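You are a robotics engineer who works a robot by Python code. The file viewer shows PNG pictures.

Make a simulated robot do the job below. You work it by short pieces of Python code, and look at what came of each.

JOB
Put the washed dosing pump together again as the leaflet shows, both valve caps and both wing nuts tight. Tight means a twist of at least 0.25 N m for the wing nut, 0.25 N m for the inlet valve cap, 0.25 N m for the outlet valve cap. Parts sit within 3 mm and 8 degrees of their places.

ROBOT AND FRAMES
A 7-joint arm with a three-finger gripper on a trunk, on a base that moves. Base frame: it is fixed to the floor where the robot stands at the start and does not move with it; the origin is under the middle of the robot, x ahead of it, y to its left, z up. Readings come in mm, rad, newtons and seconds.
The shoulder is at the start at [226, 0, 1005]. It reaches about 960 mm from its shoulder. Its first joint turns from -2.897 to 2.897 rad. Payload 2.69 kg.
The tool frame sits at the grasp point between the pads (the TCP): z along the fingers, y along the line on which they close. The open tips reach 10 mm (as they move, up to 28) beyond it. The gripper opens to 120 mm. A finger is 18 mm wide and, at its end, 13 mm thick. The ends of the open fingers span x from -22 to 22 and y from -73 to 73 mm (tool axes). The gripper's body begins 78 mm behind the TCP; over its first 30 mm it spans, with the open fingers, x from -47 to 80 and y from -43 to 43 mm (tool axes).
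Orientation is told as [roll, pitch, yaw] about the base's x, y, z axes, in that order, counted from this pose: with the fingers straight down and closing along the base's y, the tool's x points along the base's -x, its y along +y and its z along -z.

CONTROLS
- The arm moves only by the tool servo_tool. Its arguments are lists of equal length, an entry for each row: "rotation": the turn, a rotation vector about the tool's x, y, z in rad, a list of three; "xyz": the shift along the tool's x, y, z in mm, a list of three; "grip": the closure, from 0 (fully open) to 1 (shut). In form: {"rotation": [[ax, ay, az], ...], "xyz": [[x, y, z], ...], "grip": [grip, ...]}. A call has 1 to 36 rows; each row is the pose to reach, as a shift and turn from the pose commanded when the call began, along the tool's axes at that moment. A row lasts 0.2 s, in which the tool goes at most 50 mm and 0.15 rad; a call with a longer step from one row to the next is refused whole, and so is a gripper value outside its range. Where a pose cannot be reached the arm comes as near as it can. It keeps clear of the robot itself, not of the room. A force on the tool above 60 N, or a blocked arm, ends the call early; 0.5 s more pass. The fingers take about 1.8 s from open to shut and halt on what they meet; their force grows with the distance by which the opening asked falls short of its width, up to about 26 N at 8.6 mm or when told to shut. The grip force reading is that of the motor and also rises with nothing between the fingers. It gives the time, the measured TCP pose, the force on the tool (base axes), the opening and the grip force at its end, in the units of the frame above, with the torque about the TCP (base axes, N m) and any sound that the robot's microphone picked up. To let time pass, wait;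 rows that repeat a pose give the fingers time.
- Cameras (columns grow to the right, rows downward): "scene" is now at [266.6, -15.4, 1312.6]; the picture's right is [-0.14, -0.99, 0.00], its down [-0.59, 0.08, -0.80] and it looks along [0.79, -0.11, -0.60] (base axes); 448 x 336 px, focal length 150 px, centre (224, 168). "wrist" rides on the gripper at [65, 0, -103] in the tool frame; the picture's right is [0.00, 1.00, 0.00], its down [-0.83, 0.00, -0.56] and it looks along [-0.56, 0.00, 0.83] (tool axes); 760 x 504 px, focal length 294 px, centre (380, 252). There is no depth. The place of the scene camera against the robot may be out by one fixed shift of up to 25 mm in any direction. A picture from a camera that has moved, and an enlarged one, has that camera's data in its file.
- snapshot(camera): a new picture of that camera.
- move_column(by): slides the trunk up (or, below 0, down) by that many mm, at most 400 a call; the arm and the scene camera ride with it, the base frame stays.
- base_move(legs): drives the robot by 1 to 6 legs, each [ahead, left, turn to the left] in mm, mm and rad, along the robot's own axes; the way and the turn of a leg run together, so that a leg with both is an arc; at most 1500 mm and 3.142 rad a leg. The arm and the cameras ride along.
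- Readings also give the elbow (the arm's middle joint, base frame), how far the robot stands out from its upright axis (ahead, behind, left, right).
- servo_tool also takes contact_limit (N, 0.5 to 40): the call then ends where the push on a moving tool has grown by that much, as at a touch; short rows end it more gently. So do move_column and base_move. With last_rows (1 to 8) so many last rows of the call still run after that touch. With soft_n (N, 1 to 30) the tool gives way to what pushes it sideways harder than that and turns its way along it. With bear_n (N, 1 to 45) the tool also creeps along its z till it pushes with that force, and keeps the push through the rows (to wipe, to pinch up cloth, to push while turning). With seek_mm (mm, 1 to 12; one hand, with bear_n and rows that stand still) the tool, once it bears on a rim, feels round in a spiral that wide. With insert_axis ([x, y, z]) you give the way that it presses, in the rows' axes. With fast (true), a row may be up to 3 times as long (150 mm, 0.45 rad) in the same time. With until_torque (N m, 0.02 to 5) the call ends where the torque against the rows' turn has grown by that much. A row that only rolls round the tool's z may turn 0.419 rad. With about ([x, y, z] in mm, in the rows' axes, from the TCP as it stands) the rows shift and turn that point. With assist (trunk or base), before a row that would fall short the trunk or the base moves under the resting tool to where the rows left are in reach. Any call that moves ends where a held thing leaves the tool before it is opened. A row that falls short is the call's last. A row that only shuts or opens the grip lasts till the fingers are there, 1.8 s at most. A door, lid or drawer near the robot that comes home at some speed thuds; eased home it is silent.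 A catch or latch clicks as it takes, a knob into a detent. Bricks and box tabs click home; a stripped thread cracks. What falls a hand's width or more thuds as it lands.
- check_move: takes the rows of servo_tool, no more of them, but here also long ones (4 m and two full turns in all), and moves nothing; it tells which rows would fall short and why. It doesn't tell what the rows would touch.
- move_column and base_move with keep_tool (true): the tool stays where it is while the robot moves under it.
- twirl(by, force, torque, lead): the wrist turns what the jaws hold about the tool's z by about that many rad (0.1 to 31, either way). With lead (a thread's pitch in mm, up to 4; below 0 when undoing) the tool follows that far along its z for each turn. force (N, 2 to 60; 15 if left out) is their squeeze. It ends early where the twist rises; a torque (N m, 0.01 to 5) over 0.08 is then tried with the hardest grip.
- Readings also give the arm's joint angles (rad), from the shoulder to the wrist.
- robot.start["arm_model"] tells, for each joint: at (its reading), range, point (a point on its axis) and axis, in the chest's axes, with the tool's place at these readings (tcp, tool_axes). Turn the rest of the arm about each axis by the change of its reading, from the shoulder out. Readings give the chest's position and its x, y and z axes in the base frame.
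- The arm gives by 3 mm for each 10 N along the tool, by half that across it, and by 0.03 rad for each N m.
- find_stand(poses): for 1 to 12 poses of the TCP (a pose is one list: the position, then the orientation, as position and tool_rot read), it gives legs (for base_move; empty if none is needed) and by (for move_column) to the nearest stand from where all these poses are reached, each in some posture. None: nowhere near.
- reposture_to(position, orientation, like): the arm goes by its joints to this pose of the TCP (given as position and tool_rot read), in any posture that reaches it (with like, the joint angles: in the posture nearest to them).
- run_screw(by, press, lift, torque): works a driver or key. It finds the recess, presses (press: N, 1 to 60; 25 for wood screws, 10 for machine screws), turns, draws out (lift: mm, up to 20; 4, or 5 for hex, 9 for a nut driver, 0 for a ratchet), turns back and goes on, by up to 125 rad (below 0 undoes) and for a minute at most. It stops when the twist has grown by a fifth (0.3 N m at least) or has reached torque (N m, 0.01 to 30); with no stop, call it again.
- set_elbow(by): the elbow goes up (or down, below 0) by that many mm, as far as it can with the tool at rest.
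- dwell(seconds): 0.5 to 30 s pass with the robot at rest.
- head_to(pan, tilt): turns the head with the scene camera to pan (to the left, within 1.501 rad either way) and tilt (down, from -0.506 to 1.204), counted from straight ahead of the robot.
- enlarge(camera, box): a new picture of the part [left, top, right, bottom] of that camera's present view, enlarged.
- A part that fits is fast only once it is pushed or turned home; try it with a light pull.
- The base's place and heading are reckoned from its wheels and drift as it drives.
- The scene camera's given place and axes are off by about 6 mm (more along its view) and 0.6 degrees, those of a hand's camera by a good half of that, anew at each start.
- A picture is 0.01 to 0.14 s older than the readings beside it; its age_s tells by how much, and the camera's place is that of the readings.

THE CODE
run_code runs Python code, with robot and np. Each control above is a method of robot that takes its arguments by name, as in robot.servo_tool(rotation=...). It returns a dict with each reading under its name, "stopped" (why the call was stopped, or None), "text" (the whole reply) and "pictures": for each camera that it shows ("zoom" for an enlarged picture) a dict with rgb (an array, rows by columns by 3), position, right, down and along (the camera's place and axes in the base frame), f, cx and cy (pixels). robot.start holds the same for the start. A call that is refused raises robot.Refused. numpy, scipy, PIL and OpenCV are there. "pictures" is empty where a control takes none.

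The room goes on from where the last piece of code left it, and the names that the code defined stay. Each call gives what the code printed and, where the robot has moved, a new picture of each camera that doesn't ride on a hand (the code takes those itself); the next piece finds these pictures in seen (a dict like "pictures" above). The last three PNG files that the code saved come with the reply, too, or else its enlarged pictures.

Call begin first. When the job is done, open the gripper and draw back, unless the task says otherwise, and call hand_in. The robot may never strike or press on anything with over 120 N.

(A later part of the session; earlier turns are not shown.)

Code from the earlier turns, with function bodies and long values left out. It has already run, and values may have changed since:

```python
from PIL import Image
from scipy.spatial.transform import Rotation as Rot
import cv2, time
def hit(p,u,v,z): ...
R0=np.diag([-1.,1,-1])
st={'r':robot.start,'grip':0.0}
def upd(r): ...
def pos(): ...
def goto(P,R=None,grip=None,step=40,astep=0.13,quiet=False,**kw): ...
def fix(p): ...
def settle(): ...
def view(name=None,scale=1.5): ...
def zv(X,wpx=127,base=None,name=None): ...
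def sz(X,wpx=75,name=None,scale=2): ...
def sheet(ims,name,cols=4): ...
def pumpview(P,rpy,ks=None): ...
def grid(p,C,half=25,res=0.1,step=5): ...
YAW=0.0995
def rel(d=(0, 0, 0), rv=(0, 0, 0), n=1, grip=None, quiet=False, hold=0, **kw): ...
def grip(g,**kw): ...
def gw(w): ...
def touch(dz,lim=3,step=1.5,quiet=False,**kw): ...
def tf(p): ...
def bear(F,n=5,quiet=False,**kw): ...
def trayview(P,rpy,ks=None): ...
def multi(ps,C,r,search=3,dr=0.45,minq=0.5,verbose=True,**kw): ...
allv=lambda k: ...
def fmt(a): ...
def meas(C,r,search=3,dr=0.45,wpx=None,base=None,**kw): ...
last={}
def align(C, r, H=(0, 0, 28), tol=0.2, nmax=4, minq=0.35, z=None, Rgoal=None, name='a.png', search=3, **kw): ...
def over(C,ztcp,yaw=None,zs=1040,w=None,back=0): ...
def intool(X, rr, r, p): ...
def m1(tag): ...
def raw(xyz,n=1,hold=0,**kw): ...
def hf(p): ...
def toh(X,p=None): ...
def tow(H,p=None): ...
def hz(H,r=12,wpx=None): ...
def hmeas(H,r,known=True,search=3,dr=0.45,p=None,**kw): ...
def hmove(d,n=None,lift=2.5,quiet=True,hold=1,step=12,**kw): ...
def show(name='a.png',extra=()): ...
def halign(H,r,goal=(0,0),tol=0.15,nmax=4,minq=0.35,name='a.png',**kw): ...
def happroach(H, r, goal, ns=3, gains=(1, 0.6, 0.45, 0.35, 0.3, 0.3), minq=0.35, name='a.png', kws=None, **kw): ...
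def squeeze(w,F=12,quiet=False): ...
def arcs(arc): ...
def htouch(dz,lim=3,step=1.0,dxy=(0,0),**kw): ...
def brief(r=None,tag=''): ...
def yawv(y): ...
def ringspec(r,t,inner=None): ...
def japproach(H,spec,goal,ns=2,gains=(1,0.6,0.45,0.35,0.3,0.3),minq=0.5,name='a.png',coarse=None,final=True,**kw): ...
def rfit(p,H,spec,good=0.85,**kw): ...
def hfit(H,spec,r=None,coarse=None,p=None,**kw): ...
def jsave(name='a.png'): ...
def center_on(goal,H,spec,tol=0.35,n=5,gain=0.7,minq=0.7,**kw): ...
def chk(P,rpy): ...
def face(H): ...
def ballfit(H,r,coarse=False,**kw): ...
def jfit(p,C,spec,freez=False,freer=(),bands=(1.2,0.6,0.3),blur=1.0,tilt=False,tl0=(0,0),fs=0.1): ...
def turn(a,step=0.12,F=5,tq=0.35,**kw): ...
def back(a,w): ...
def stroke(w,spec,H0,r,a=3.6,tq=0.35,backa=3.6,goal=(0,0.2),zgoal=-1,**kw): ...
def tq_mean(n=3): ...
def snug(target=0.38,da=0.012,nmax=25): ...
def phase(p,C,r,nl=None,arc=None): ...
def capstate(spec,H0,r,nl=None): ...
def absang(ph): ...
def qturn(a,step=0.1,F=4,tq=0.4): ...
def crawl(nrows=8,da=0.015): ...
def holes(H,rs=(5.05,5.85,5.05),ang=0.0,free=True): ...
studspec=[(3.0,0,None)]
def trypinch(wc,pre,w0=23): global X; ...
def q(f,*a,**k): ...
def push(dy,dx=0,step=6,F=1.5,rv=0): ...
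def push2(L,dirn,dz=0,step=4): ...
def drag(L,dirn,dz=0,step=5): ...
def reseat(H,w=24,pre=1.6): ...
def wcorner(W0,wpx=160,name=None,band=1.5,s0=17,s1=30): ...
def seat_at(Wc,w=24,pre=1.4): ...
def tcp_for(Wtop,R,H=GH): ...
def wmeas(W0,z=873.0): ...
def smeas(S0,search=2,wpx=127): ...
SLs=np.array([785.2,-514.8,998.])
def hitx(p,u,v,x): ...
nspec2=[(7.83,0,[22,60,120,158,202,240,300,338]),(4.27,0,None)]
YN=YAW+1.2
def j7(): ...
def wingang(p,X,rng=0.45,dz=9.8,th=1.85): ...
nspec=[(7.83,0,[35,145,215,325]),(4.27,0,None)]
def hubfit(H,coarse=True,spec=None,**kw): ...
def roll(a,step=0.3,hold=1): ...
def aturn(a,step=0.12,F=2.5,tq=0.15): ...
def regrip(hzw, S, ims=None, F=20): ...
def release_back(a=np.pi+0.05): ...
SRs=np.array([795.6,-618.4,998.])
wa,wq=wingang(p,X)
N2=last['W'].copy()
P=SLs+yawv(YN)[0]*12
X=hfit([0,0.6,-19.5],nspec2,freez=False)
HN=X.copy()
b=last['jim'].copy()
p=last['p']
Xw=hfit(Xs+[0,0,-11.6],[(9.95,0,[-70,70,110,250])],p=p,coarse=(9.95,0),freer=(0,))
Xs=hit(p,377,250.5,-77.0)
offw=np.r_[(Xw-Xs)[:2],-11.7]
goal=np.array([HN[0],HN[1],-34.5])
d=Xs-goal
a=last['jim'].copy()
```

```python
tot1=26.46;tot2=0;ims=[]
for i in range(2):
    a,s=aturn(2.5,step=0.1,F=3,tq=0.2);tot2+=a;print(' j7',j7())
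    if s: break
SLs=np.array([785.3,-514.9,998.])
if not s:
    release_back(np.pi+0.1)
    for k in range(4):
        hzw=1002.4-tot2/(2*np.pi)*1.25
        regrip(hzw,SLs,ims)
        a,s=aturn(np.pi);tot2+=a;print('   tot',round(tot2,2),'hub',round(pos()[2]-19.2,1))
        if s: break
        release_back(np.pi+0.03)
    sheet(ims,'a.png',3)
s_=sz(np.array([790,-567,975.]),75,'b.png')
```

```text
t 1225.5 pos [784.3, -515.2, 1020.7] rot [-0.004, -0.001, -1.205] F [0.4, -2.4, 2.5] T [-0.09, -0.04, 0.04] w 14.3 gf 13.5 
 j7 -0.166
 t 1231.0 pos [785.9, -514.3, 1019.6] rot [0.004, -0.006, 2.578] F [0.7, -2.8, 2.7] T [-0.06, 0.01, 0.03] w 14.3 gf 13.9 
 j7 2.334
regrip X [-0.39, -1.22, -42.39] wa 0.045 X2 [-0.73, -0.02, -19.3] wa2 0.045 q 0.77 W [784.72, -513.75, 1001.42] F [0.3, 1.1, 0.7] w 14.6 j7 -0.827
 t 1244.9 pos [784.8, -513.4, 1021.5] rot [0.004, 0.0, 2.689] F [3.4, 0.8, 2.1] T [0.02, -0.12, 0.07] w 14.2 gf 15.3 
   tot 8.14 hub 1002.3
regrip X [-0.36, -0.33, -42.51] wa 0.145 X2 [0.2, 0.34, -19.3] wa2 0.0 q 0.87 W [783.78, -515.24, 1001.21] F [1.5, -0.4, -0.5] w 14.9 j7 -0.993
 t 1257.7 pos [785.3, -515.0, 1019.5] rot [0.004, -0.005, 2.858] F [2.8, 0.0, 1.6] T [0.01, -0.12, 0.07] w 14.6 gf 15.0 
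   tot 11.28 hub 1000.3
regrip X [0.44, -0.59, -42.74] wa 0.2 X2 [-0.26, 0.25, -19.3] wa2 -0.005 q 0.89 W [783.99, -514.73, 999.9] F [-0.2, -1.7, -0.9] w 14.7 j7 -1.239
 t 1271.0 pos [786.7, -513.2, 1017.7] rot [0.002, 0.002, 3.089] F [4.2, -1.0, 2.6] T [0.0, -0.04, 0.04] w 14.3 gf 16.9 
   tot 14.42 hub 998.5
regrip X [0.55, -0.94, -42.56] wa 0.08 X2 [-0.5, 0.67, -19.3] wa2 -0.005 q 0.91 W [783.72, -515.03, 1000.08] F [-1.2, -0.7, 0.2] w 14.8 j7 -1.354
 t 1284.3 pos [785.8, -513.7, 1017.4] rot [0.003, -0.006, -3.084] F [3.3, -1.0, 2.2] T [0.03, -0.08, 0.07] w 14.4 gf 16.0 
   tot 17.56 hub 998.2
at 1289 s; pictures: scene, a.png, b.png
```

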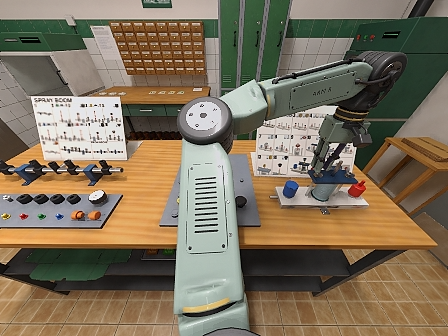

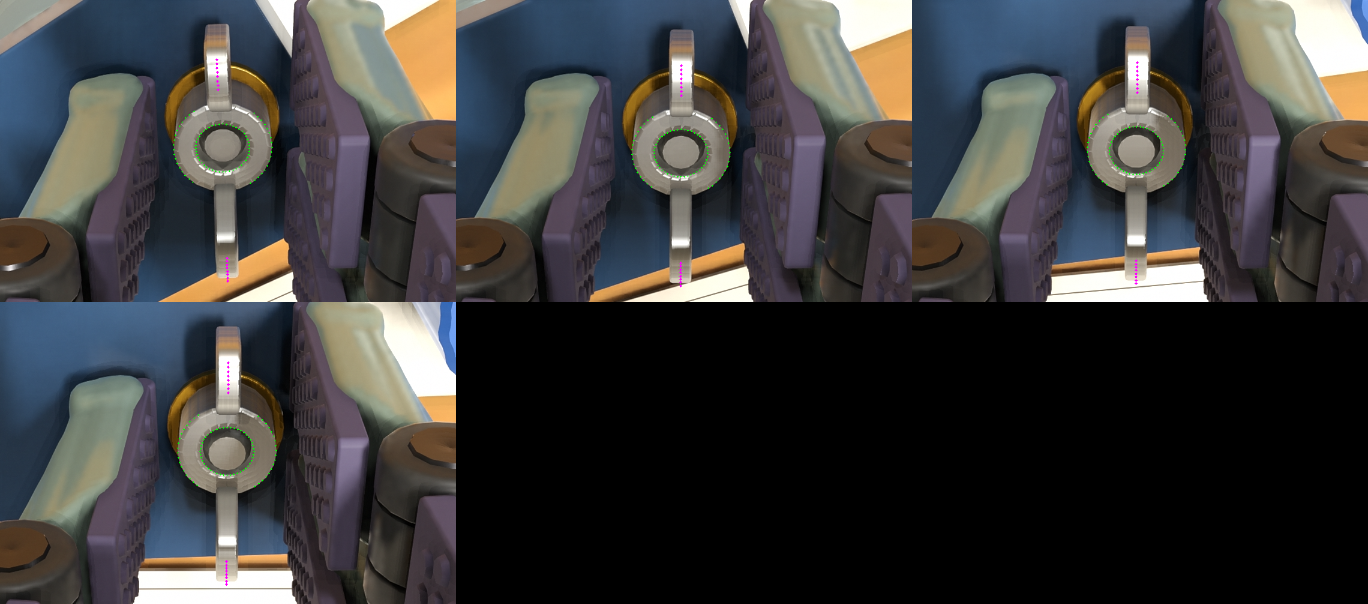

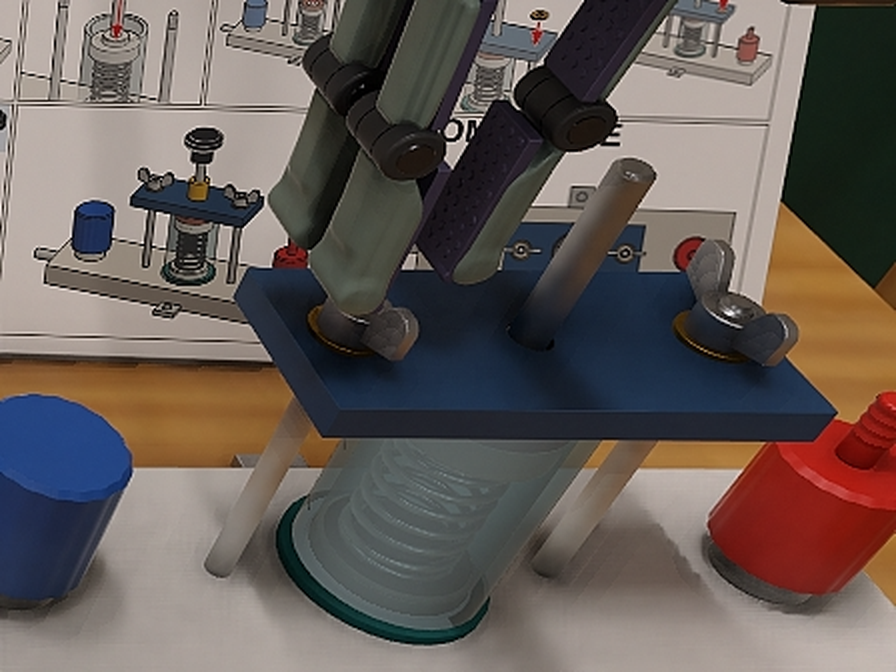

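```python
AB=[0.1,0.35,0];tot2=16.9;ims=[]
for k in range(3):
    hzw=1002.4-tot2/(2*np.pi)*1.25
    regrip(hzw,SLs,ims)
    for j in range(2):
        a,s=aturn(np.pi/2,step=0.08,F=1.5,tq=0.12);tot2+=a;print('   tot',round(tot2,2),'hub',round(pos()[2]-19.2,1))
        if s: break
    if s: break
    release_back(np.pi+0.03)
settle();brief()
ims.append(cv2.resize(hz([0,0,-19.3],12,wpx=150)['rgb'],None,fx=.6,fy=.6))
sheet(ims,'a.png',2)
s_=sz(np.array([790,-567,975.]),75,'b.png')
```

```text
regrip X [0.52, -1.14, -44.36] wa 0.065 X2 [0.37, 0.84, -19.3] wa2 0.0 q 0.8 W [785.74, -515.68, 997.11] F [0.3, 0.3, 0.6] w 14.3 j7 -1.429
 t 1297.3 pos [784.3, -515.7, 1015.0] rot [-0.007, -0.002, -1.425] F [-2.8, 1.6, 3.2] T [0.01, 0.06, 0.06] w 14.3 gf 16.1 
   tot 18.47 hub 995.8
 t 1301.7 pos [785.3, -514.0, 1015.3] rot [-0.002, -0.005, -2.993] F [-0.5, 2.4, 2.1] T [0.01, 0.03, 0.08] w 14.3 gf 15.6 
   tot 20.04 hub 996.1
regrip X [-0.9, 0.34, -41.29] wa 0.035 X2 [-1.01, 0.45, -19.3] wa2 0.04 q 0.7 W [783.52, -515.21, 997.69] F [1.3, -1.2, -0.4] w 14.8 j7 -1.47
 t 1313.7 pos [784.6, -514.7, 1015.9] rot [-0.005, 0.008, -1.387] F [3.6, 1.4, 2.3] T [0.01, -0.06, 0.09] w 14.8 gf 16.4 
   tot 21.61 hub 996.7
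 t 1318.6 pos [784.3, -514.5, 1015.5] rot [-0.001, -0.001, -2.297] F [0.0, 0.6, 0.2] T [0.02, 0.03, 0.07] w 14.2 gf 15.4 STOP:stopped in row 12: the torque grew by the amount asked
   tot 22.52 hub 996.3
 t 1319.1 pos [784.3, -514.5, 1015.5] rot [-0.001, -0.001, -2.297] F [1.2, 0.0, -0.8] T [0.04, 0.03, 0.01] w 14.2 gf 15.9 
    mean force: [0.62, 0.65, -0.14]
at 1319 s; pictures: scene, a.png, b.png
```

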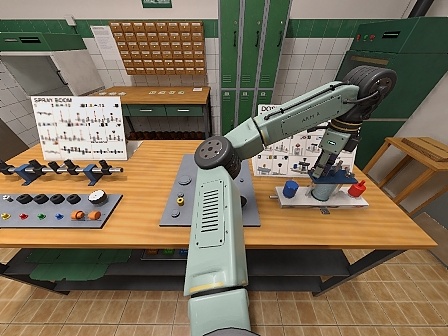

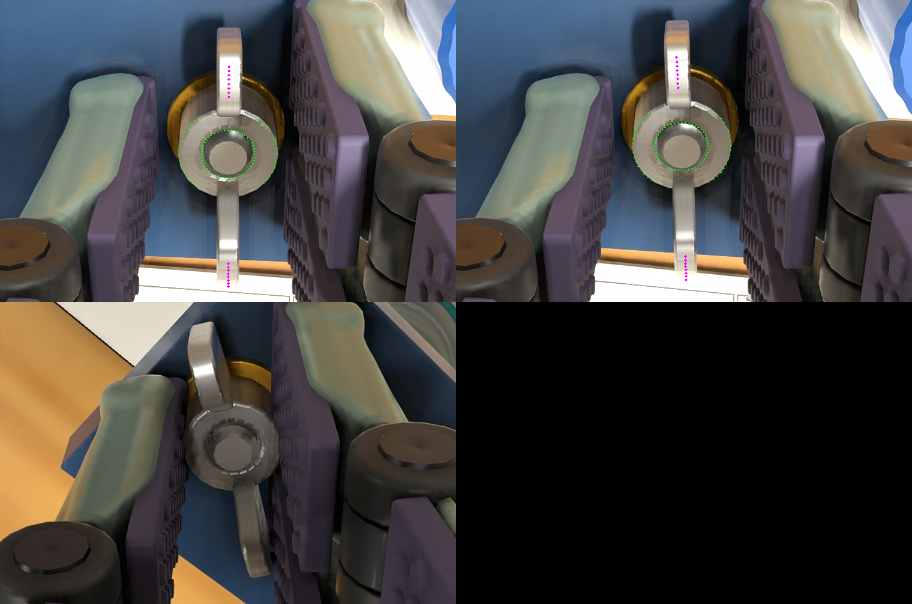

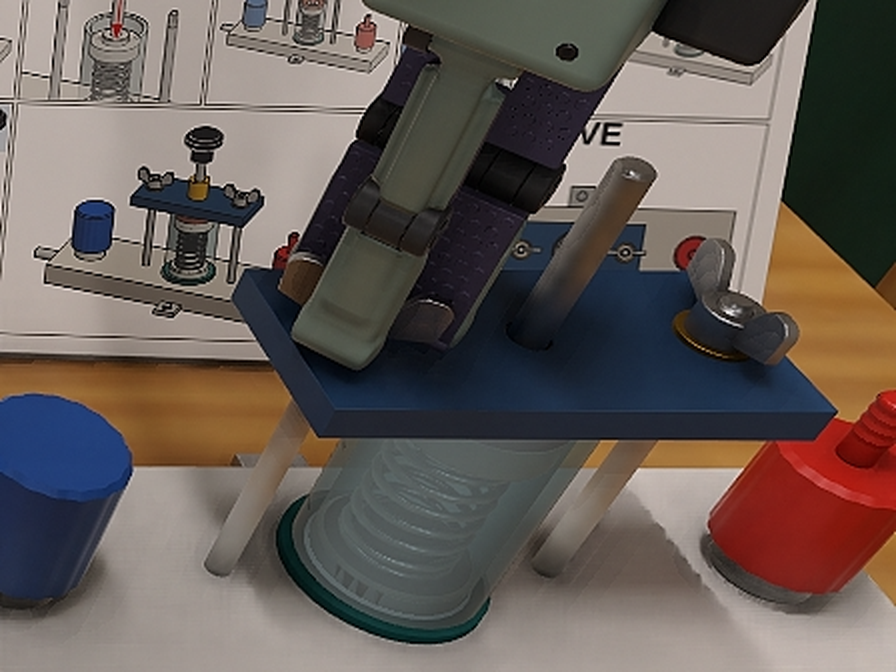

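```python
grip(1.0,n=2)
def slow(a,step=0.03,tq=0.3):
    n=int(np.ceil(abs(a)/step));y0=st['r']['tool_rot'][2]
    r=upd(robot.servo_tool(rotation=[[0,0,a*(i+1)/n] for i in range(n)],xyz=[[0,0,0]]*n,grip=[st['grip']]*n,until_torque=tq))
    da=(y0-r['tool_rot'][2]+0.5)%(2*np.pi)-0.5
    print('yaw',r['tool_rot'][2],'da',round(da,3),'Tz',r['wrist_torque'][2],'F',r['wrist_force'],'w',r['gripper_width'],'z',r['position'][2],(r['stopped'] or '')[:50],[l for l in r['text'].split('\n') if 'sound' in l or 'heard' in l])
    return da,r
for i in range(5):
    a,r=slow(0.15);tot2+=a
    if r['stopped'] or r['wrist_torque'][2]>0.22: break
print(tot2,j7(),tq_mean())
Image.fromarray(hz([0,0,-19.3],12,wpx=150)['rgb']).save('a.png')
s_=sz(np.array([790,-567,975.]),75,'b.png')
```

```text
t 1319.6 pos [784.3, -514.6, 1015.5] rot [-0.001, -0.001, -2.297] F [-0.6, 0.0, 0.1] T [0.02, 0.03, 0.02] w 14.2 gf 16.0 
    mean force: [0.08, 0.43, 0.41]
yaw -2.442 da 0.145 Tz 0.07 F [0.9, 0.5, 1.6] w 14.2 z 1015.4  []
yaw -2.589 da 0.147 Tz 0.09 F [-0.5, -0.8, 0.2] w 14.2 z 1015.4  []
yaw -2.74 da 0.151 Tz 0.07 F [-1.0, -0.4, -0.4] w 14.2 z 1015.4  []
yaw -2.89 da 0.15 Tz 0.05 F [1.2, -0.8, 0.6] w 14.2 z 1015.2  []
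yaw -3.039 da 0.149 Tz 0.08 F [0.4, -0.2, -0.8] w 14.2 z 1015.2  []
23.259999999999994 1.703 0.05333333333333332
at 1328 s; pictures: scene, a.png, b.png
```

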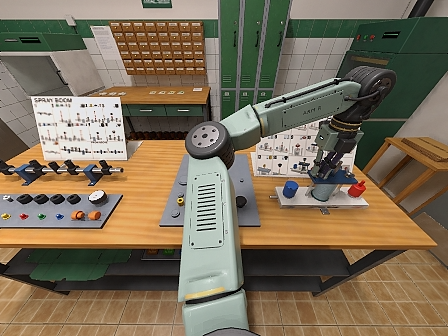

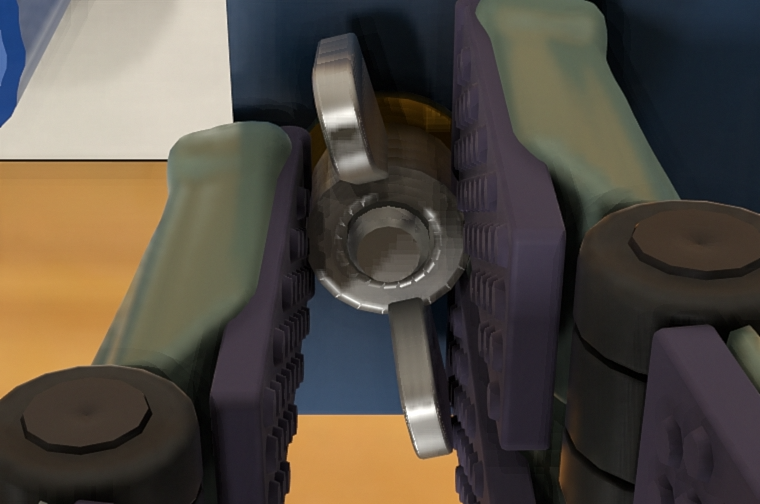

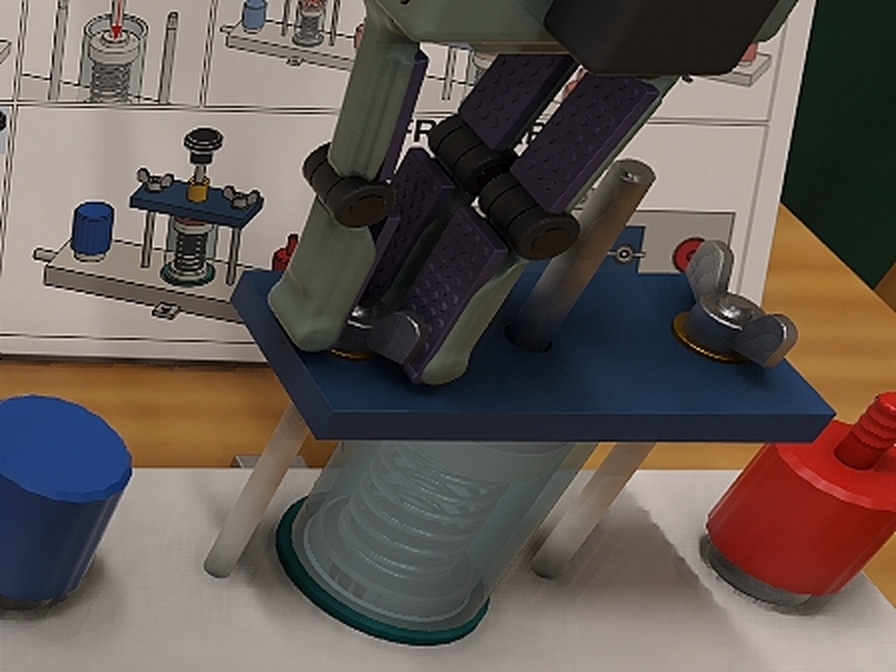

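```python
a,r=slow(0.9,step=0.04,tq=0.2);tot2+=a
ims=[]
if not r['stopped']:
    release_back(np.pi+0.25)
    tot2-=0.25
    regrip(997.8,SLs,ims,F=26)
    for i in range(4):
        a,r=slow(0.6,step=0.04,tq=0.2);tot2+=a
        if r['stopped'] or r['wrist_torque'][2]>0.22: break
print(tot2,j7(),tq_mean())
ims.append(cv2.resize(hz([0,0,-19.3],12,wpx=150)['rgb'],None,fx=.6,fy=.6))
sheet(ims,'a.png',2)
s_=sz(np.array([790,-567,975.]),75,'b.png')
```

```text
yaw 2.341 da 0.901 Tz 0.09 F [1.8, 2.3, 0.6] w 14.2 z 1016.0  []
regrip X [-0.52, 0.03, -43.1] wa 0.0 X2 [-0.54, 1.05, -19.3] wa2 0.005 q 0.77 W [783.35, -514.23, 999.39] F [-0.2, 0.1, 0.2] w 14.9 j7 -0.74
yaw -1.147 da 0.591 Tz 0.12 F [3.3, -0.3, 0.1] w 14.9 z 1017.4  []
yaw -1.748 da 0.601 Tz 0.14 F [2.8, 0.6, 1.1] w 14.9 z 1017.3  []
yaw -2.14 da 0.392 Tz 0.14 F [-0.6, -0.4, 0.0] w 15.1 z 1018.0 stopped in row 12: the torque grew by the amount a []
25.49518530717958 0.813 0.1366666666666667
at 1351 s; pictures: scene, a.png, b.png
```

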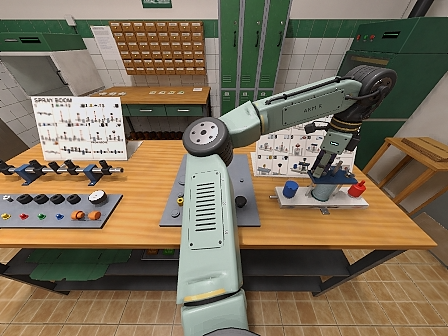

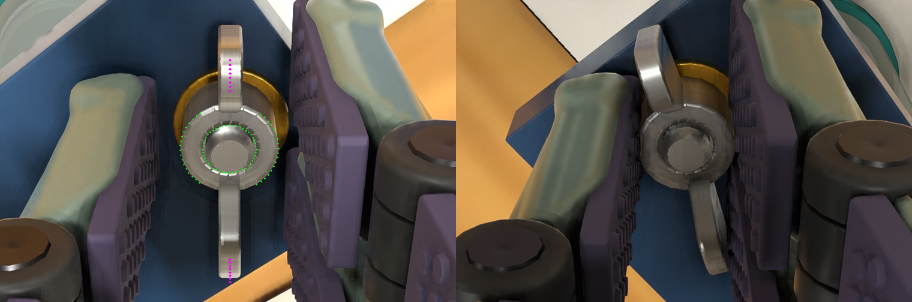

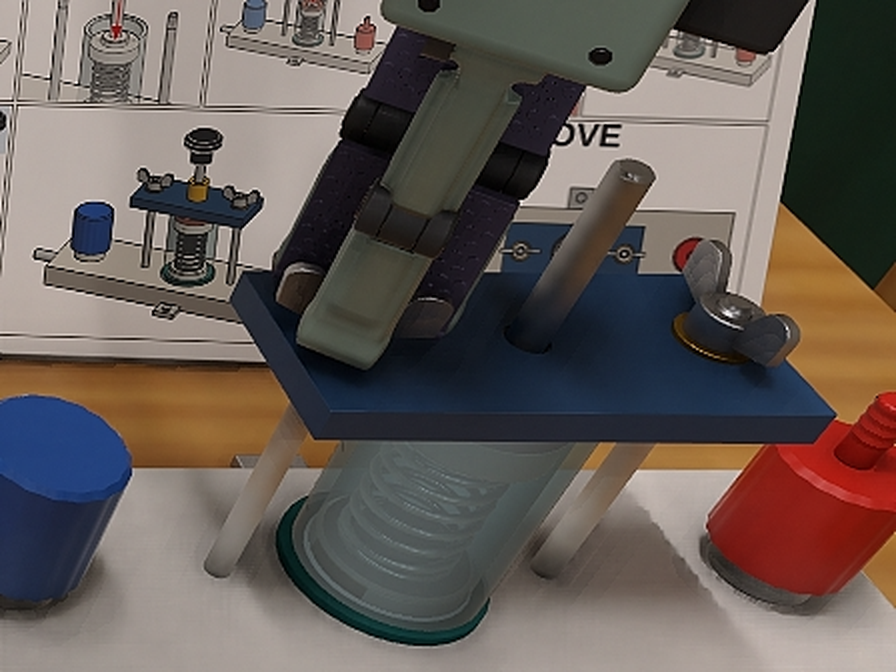

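```python
for i in range(8):
    a,r=slow(0.15,step=0.025,tq=0.3);tot2+=a
    t=tq_mean(2);print('    mean',round(t,3),'tot',round(tot2,2))
    if r['stopped'] or t>0.24: break
Image.fromarray(hz([0,0,-19.3],12,wpx=150)['rgb']).save('a.png')
s_=sz(np.array([790,-567,975.]),75,'b.png')
```

```text
yaw -2.171 da 0.031 Tz 0.29 F [0.4, 0.3, 0.2] w 15.9 z 1017.8 stopped in row 3: the torque grew by the amount as []
    mean 0.295 tot 25.53
at 1353 s; pictures: scene, a.png, b.png
```

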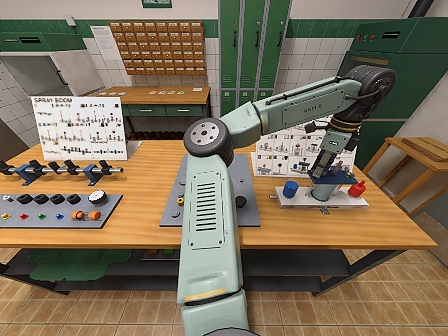

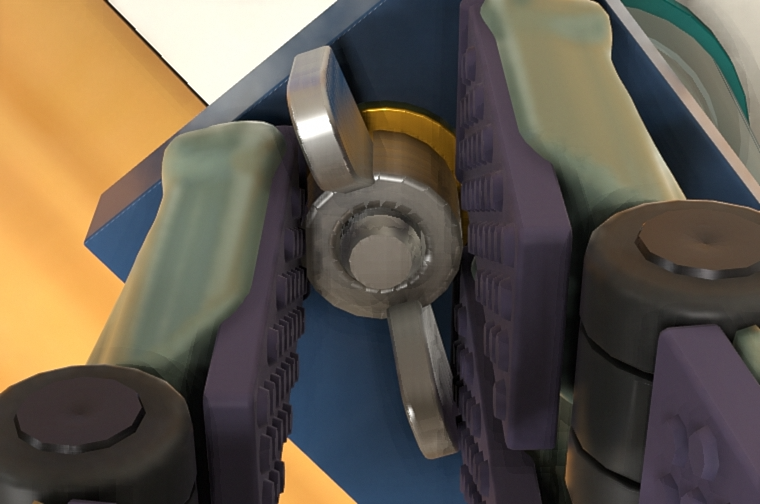

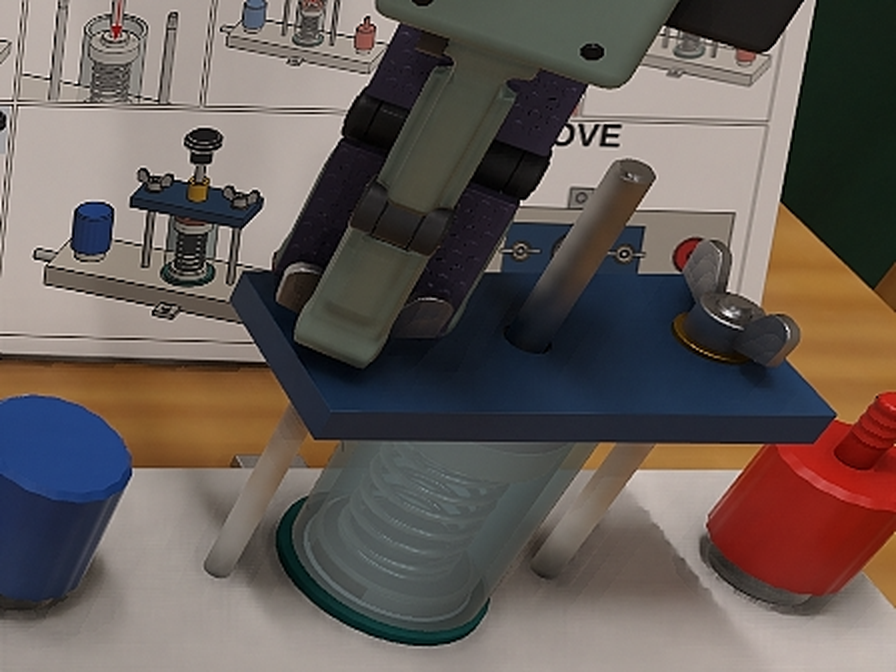

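```python
t=snug(target=0.40,da=0.015,nmax=12)
print('held',tq_mean(4),st['r']['gripper_width'],st['r']['gripper_force'])
a=hz([0,0,-19.3],12,wpx=150)['rgb']
roll(-0.12,step=0.04)
grip(gw(24),n=2)
roll(-0.2,step=0.1)
hmove([0,0,25],lift=0)
X,p=hubfit(toh(np.r_[SLs[:2],997.2]));wa,wq=wingang(p,X);print('left wings yaw',st['r']['tool_rot'][2]+wa,wq)
sheet([a,last['jim']],'a.png',2)
```

```text
0 yaw -2.173 Tz 0.443 F [0.4, 0.9, -0.2] w 15.9  []
held 0.45999999999999996 16.1 23.6
 t 1358.9 pos [786.8, -513.4, 1016.4] rot [-0.002, -0.007, -2.074] F [0.4, 0.6, 0.2] T [0.03, -0.01, -0.01] w 24.0 gf 0.2 
    mean force: [-1.09, 0.15, -0.05]
  fit [-0.18, -0.28, -44.0] tilt deg [0.0, 0.0] r [7.83, 4.27] q 0.71 [0.0, -0.03]
left wings yaw -1.8489999999999998 2.905898094177246
at 1361 s; pictures: scene, a.png
```

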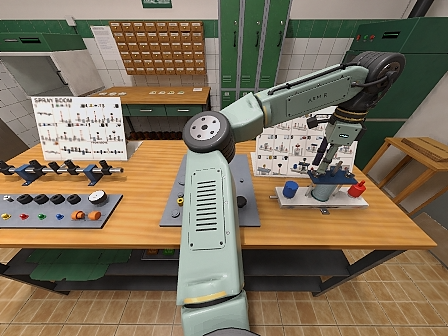

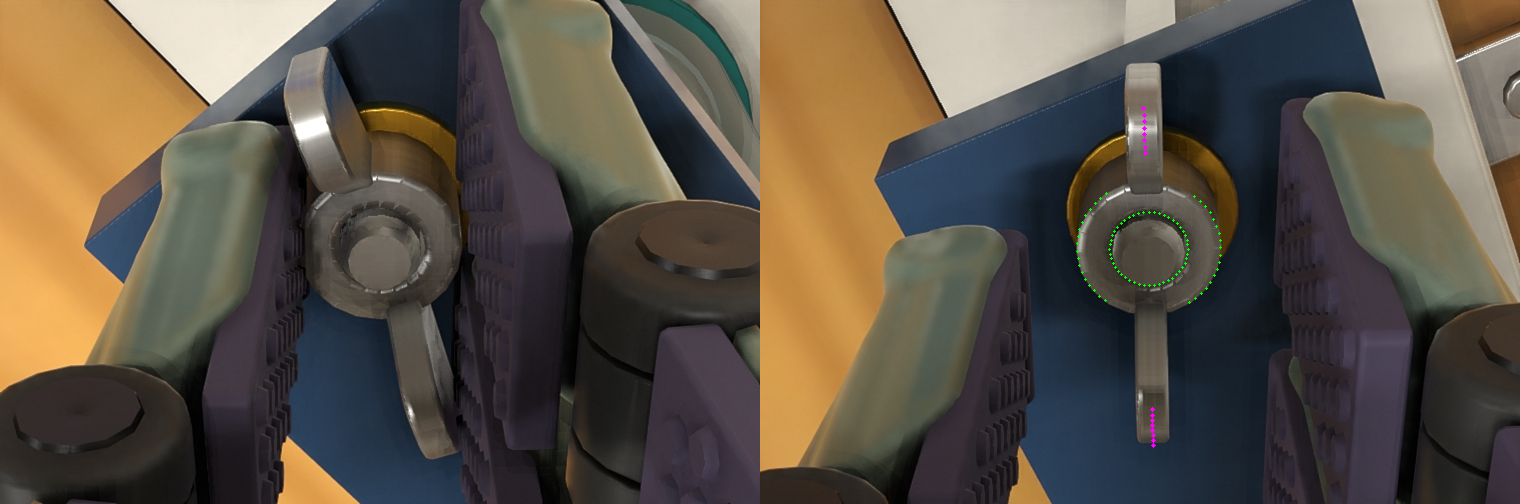

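```python
LW=-1.849
p0=pos();goto([p0[0],p0[1],1088],None,quiet=True)
roll(-1.9)
goto([SRs[0],SRs[1],1088],[0,0,0.05],quiet=True,grip=gw(22))
goto([SRs[0],SRs[1],1042],[0,0,0.05]);settle()
ims=[]
regrip(997.4,SRs,ims,F=26)
grip(1.0,n=2,quiet=True);t1=0
for i in range(8):
    a,r=slow(0.45,step=0.03,tq=0.2);t1+=a
    if r['stopped'] or r['wrist_torque'][2]>0.22 or j7()>2.3: break
print(t1,j7(),tq_mean())
ims.append(cv2.resize(hz([0,0,-19.3],12,wpx=150)['rgb'],None,fx=.6,fy=.6))
sheet(ims,'a.png',2)
s_=sz(np.array([790,-567,975.]),75,'b.png')
```

```text
t 1365.5 pos [795.6, -620.1, 1041.7] rot [-0.001, 0.005, 0.046] F [-0.5, 0.6, 0.0] T [-0.01, 0.02, 0.02] w 21.9 gf 0.1 
regrip X [-0.28, 0.83, -46.39] wa 0.01 X2 [-1.09, 0.98, -19.3] wa2 0.01 q 0.8 W [795.1, -618.79, 996.92] F [0.1, -1.7, 0.2] w 14.1 j7 -1.342
yaw -0.271 da 0.321 Tz -0.02 F [-1.0, 0.2, 0.4] w 14.1 z 1015.2 stopped in row 12: the torque grew by the amount a []
0.32099999999999995 -1.03 0.0033333333333333335
at 1376 s; pictures: scene, a.png, b.png
```

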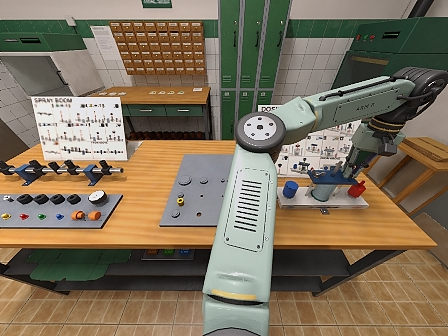

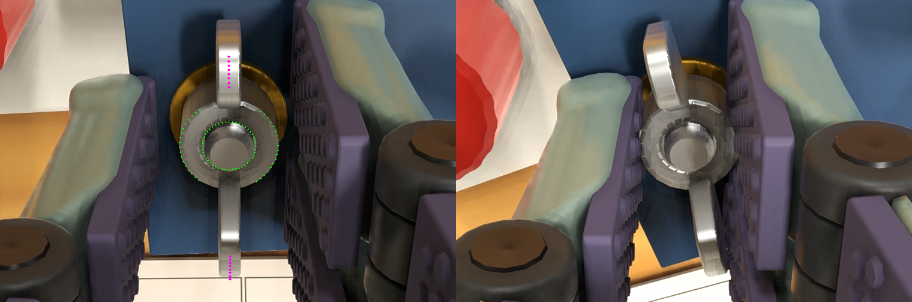

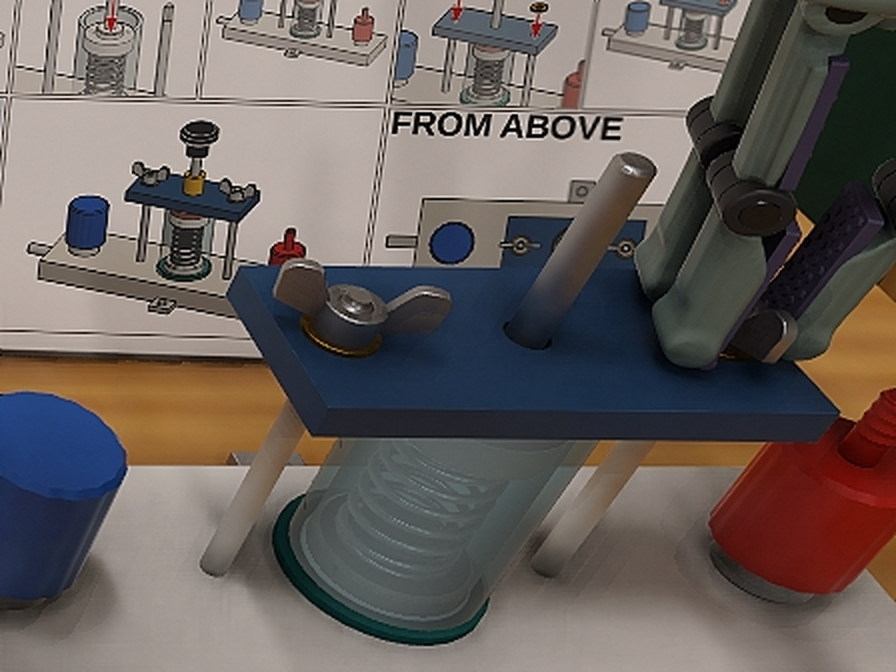

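```python
t=snug(target=0.40,da=0.02,nmax=20)
print('held',tq_mean(4),st['r']['gripper_width'],st['r']['gripper_force'])
Image.fromarray(hz([0,0,-19.3],12,wpx=150)['rgb']).save('a.png')
```

```text
0 yaw -0.281 Tz 0.19 F [-0.5, -0.4, 0.3] w 14.1  []
1 yaw -0.304 Tz 0.13 F [-0.8, -0.7, 0.0] w 14.1  []
2 yaw -0.322 Tz 0.21 F [-1.0, -0.3, -0.7] w 14.1  []
3 yaw -0.345 Tz 0.15 F [-1.3, 0.3, -0.2] w 14.1  []
4 yaw -0.362 Tz 0.18 F [0.3, 0.9, 0.2] w 14.1  []
5 yaw -0.384 Tz 0.2 F [-0.9, -0.1, 0.3] w 14.1  []
6 yaw -0.404 Tz 0.15 F [-0.1, -0.2, -0.1] w 14.1  []
7 yaw -0.422 Tz 0.19 F [-0.2, -0.5, 0.2] w 14.1  []
8 yaw -0.442 Tz 0.21 F [-0.4, 0.6, -1.2] w 14.1  []
9 yaw -0.46 Tz 0.2 F [0.0, -1.4, -0.7] w 14.1  []
10 yaw -0.48 Tz 0.24 F [-0.8, 0.5, -1.0] w 14.1  []
11 yaw -0.503 Tz 0.22 F [-0.2, -0.1, -0.3] w 14.1  []
12 yaw -0.52 Tz 0.25 F [-0.2, -0.9, 0.7] w 14.1  []
13 yaw -0.541 Tz 0.16 F [-1.4, 0.7, -0.7] w 14.1  []
14 yaw -0.563 Tz 0.15 F [-0.1, 0.0, 0.1] w 14.1  []
15 yaw -0.577 Tz 0.16 F [0.1, -0.1, -0.5] w 14.1  []
16 yaw -0.601 Tz 0.14 F [-0.3, 0.4, 0.0] w 14.1  []
17 yaw -0.621 Tz 0.2 F [-0.4, 0.2, -0.4] w 14.1  []
18 yaw -0.64 Tz 0.2 F [-0.3, -0.1, 0.4] w 14.1  []
19 yaw -0.662 Tz 0.16 F [0.5, -0.4, -0.5] w 14.1  []
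held 0.08 14.1 19.6
at 1388 s; pictures: scene, a.png
```

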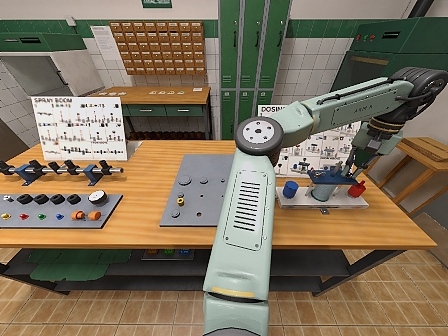

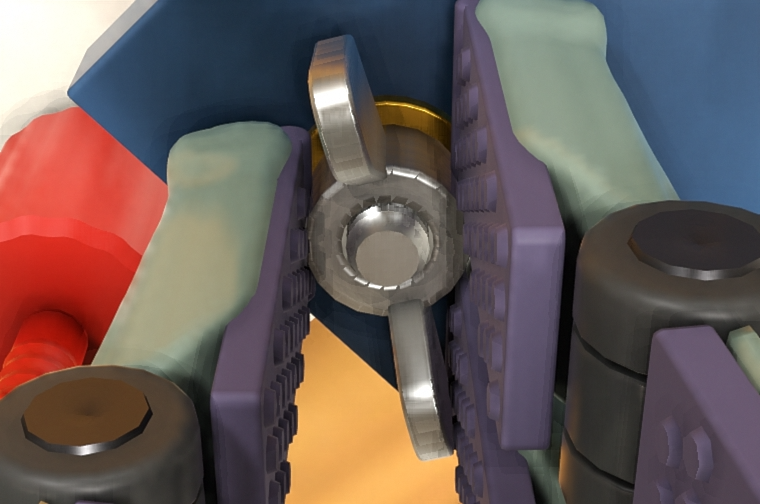

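```python
for i in range(9):
    a,r=slow(0.3,step=0.025,tq=0.33)
    if r['stopped'] or r['gripper_width']>15.3 or j7()>2.4: break
print(j7(),tq_mean())
Image.fromarray(hz([0,0,-19.3],12,wpx=150)['rgb']).save('a.png')
s_=sz(np.array([790,-567,975.]),75,'b.png')
```

```text
yaw -0.958 da 0.291 Tz 0.19 F [-0.3, -0.2, -0.3] w 14.1 z 1015.1  []
yaw -1.257 da 0.299 Tz 0.26 F [0.2, 0.6, 0.5] w 14.6 z 1015.1  []
yaw -1.558 da 0.301 Tz 0.25 F [-0.7, 2.4, -0.2] w 14.6 z 1014.6  []
yaw -1.854 da 0.296 Tz 0.32 F [-0.2, -1.2, 0.3] w 15.2 z 1014.5  []
yaw -2.159 da 0.305 Tz 0.31 F [0.3, -0.2, 0.9] w 15.2 z 1014.4  []
yaw -2.461 da 0.302 Tz 0.31 F [-0.5, -0.5, 0.0] w 16.0 z 1014.6  []
1.134 0.26333333333333336
at 1407 s; pictures: scene, a.png, b.png
```

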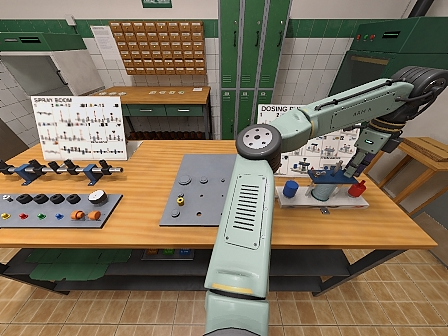

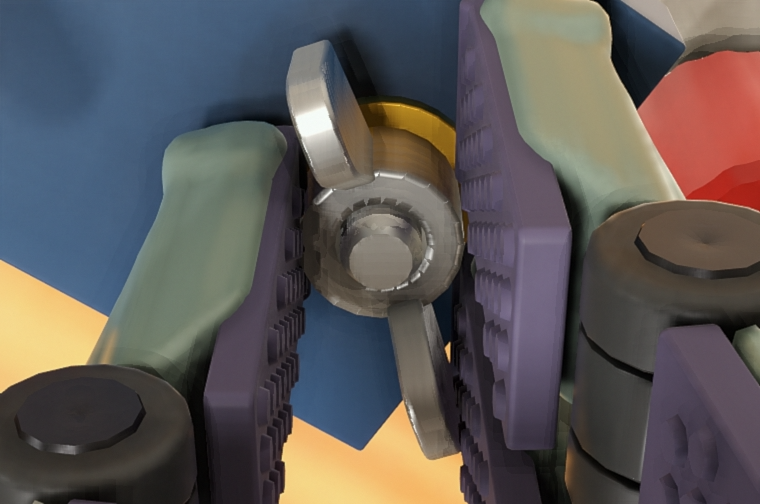

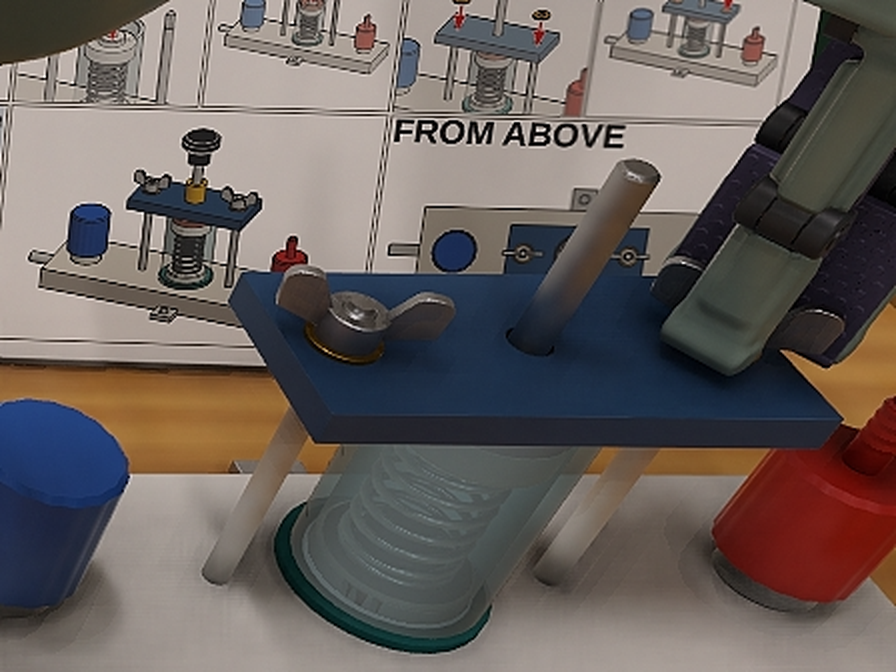

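```python
for i in range(10):
    a,r=slow(0.12,step=0.015,tq=0.25)
    t=tq_mean(2);print('    mean',round(t,3))
    if r['stopped'] or t>0.38 or r['gripper_width']>17 or j7()>2.5: break
print(j7(),tq_mean())
Image.fromarray(hz([0,0,-19.3],12,wpx=150)['rgb']).save('a.png')
s_=sz(np.array([790,-567,975.]),75,'b.png')
```

```text
yaw -2.577 da 0.114 Tz 0.4 F [-0.8, 1.2, -0.3] w 16.0 z 1013.7  []
    mean 0.265
yaw -2.693 da 0.112 Tz 0.51 F [-0.1, -0.9, -0.1] w 16.2 z 1013.8  []
    mean 0.48
1.368 0.49666666666666665
at 1416 s; pictures: scene, a.png, b.png
```

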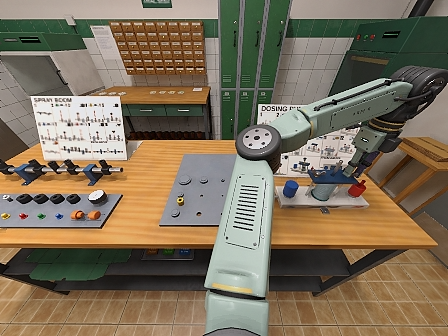

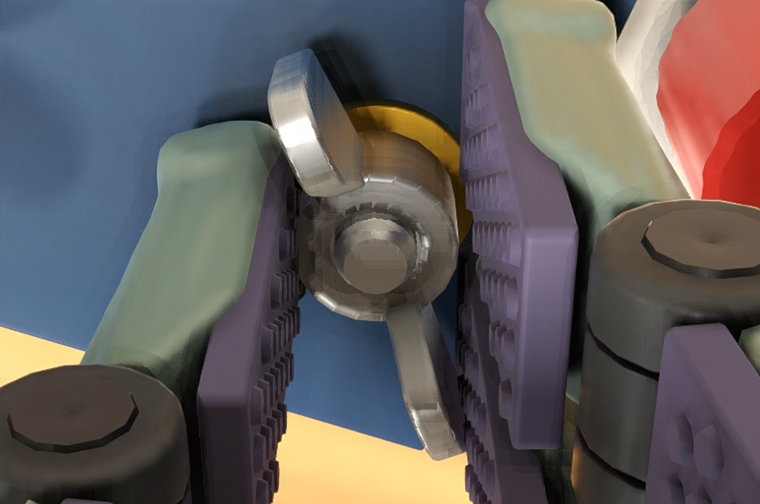

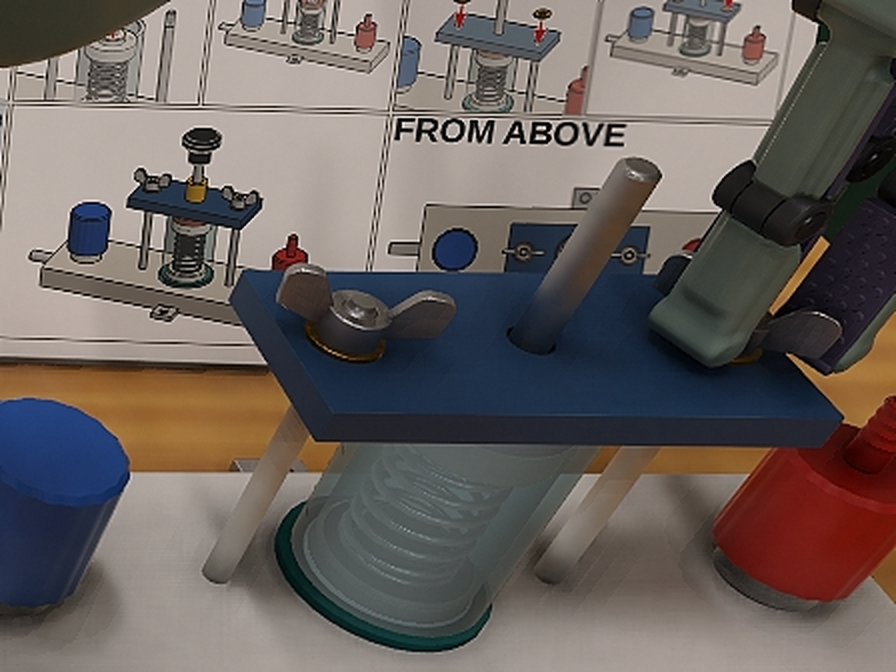

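```python
def wyaw(H=(0,-0.8,-19.3),rng=0.7):
    X,p=q(hubfit,H);wa,wq=wingang(p,X,rng=rng);y=Rot.from_matrix(p['TR']@R0.T).as_euler('xyz')[2]
    return y+wa,wa,wq
ims=[]
for i in range(3):
    y=wyaw();ims.append(cv2.resize(last['jim'],None,fx=.7,fy=.7))
    print(np.round(y,3),'T',round(tq_mean(4),3),st['r']['gripper_width'],st['r']['tool_rot'][2])
for i in range(3):
    a,r=slow(0.03,step=0.015,tq=0.25);t=tq_mean(3)
    y=wyaw();print(np.round(y,3),'T',round(t,3))
    if t>0.58: break
ims.append(cv2.resize(last['jim'],None,fx=.7,fy=.7))
sheet(ims,'a.png',2)
```

```text
[-2.31  0.38  1.75] T 0.45 16.2 -2.694
[-2.31  0.39  1.75] T 0.445 16.2 -2.694
[-2.31  0.39  1.71] T 0.445 16.2 -2.694
yaw -2.719 da 0.025 Tz 0.62 F [2.8, -1.9, -0.2] w 16.6 z 1013.8  []
[-2.31  0.41  1.8 ] T 0.58
yaw -2.745 da 0.025 Tz 0.63 F [2.2, -2.5, 0.6] w 17.5 z 1015.4  []
[-2.31  0.43  1.87] T 0.62
at 1426 s; pictures: scene, a.png
```

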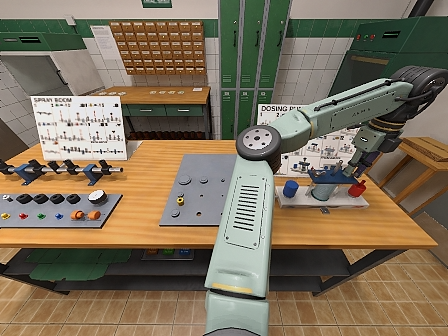

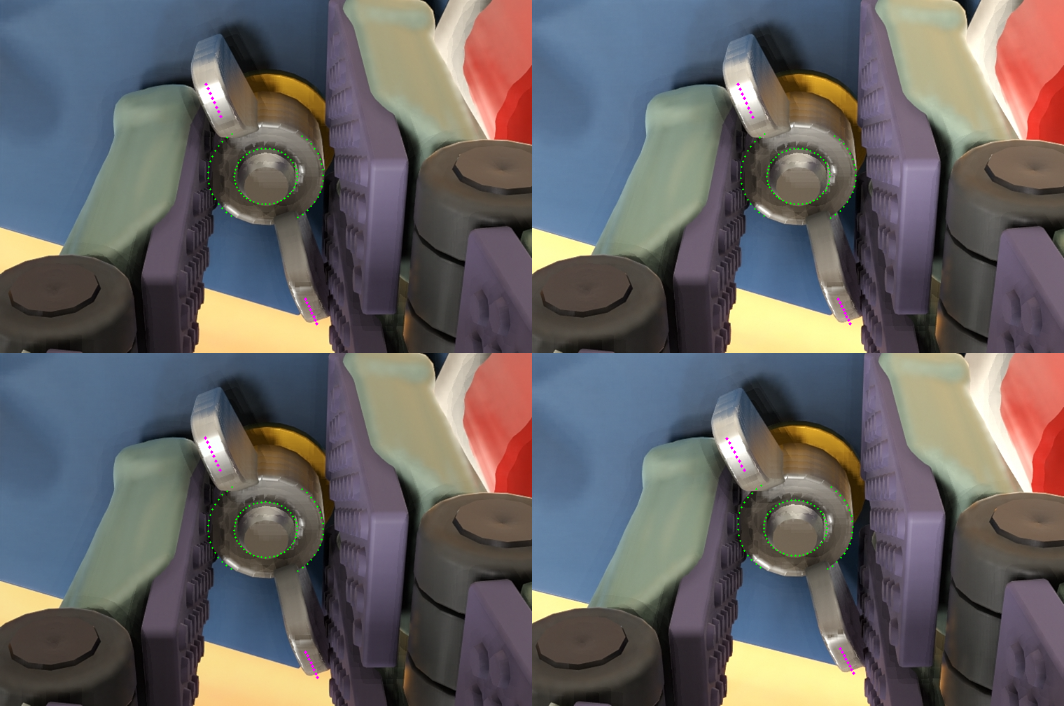

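```python
roll(-0.2,step=0.05)
grip(gw(24),n=2,quiet=True)
roll(-0.22,step=0.1)
hmove([0,0,26],lift=0)
y=wyaw(toh(np.r_[SRs[:2],996.8]),rng=0.45);print('right',np.round(y,3));RWY=y[0];ims=[cv2.resize(last['jim'],None,fx=.7,fy=.7)]
p0=pos();goto([p0[0],p0[1],1088],None,quiet=True)
goto([SLs[0],SLs[1],1088],[0,0,LW],quiet=True,grip=gw(22))
goto([SLs[0],SLs[1],1042],[0,0,LW]);settle()
y=wyaw(toh(np.r_[SLs[:2],996.8]),rng=0.45);print('left',np.round(y,3))
regrip(997.4,SLs,None,F=26);grip(1.0,n=2,quiet=True)
a,r=slow(0.24,step=0.03,tq=0.33)
for i in range(10):
    a,r=slow(0.03,step=0.015,tq=0.3);t=tq_mean(2)
    y=wyaw();print('    ',np.round(y,3),'T',round(t,3))
    if t>0.52: break
ims.append(cv2.resize(last['jim'],None,fx=.7,fy=.7))
sheet(ims,'a.png',2)
```

```text
right [-2.31  0.04  2.25]
 t 1433.4 pos [786.1, -512.8, 1041.0] rot [-0.001, -0.001, -1.852] F [0.2, -0.9, 0.2] T [0.03, 0.0, 0.03] w 22.1 gf 0.1 
left [-1.85  0.01  2.86]
regrip X [0.34, -0.41, -43.8] wa 0.005 X2 [-0.06, 0.33, -19.3] wa2 0.005 q 0.84 W [785.31, -512.5, 998.53] F [-1.2, -0.2, -0.3] w 15.3 j7 0.51
yaw -2.088 da 0.246 Tz 0.1 F [-1.7, -2.2, 0.4] w 14.8 z 1017.8  []
yaw -2.111 da 0.023 Tz 0.14 F [-0.3, -2.5, -0.3] w 14.8 z 1017.8  []
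     [-1.83  0.28  1.83] T 0.16
yaw -2.139 da 0.026 Tz 0.32 F [-0.1, -3.7, 0.2] w 15.2 z 1017.8  []
     [-1.83  0.3   1.85] T 0.3
yaw -2.164 da 0.023 Tz 0.39 F [0.0, -3.3, 0.5] w 15.5 z 1018.1  []
     [-1.85  0.32  1.85] T 0.43
yaw -2.19 da 0.021 Tz 0.45 F [-0.1, -3.6, -0.5] w 15.9 z 1018.1  []
     [-1.85  0.34  1.83] T 0.455
yaw -2.216 da 0.026 Tz 0.54 F [4.0, -3.7, -0.5] w 16.5 z 1018.2  []
     [-1.85  0.36  1.75] T 0.505
yaw -2.246 da 0.028 Tz 0.61 F [2.7, -3.0, 0.2] w 16.6 z 1017.5  []
     [-1.85  0.4   1.8 ] T 0.56
at 1448 s; pictures: scene, a.png
```

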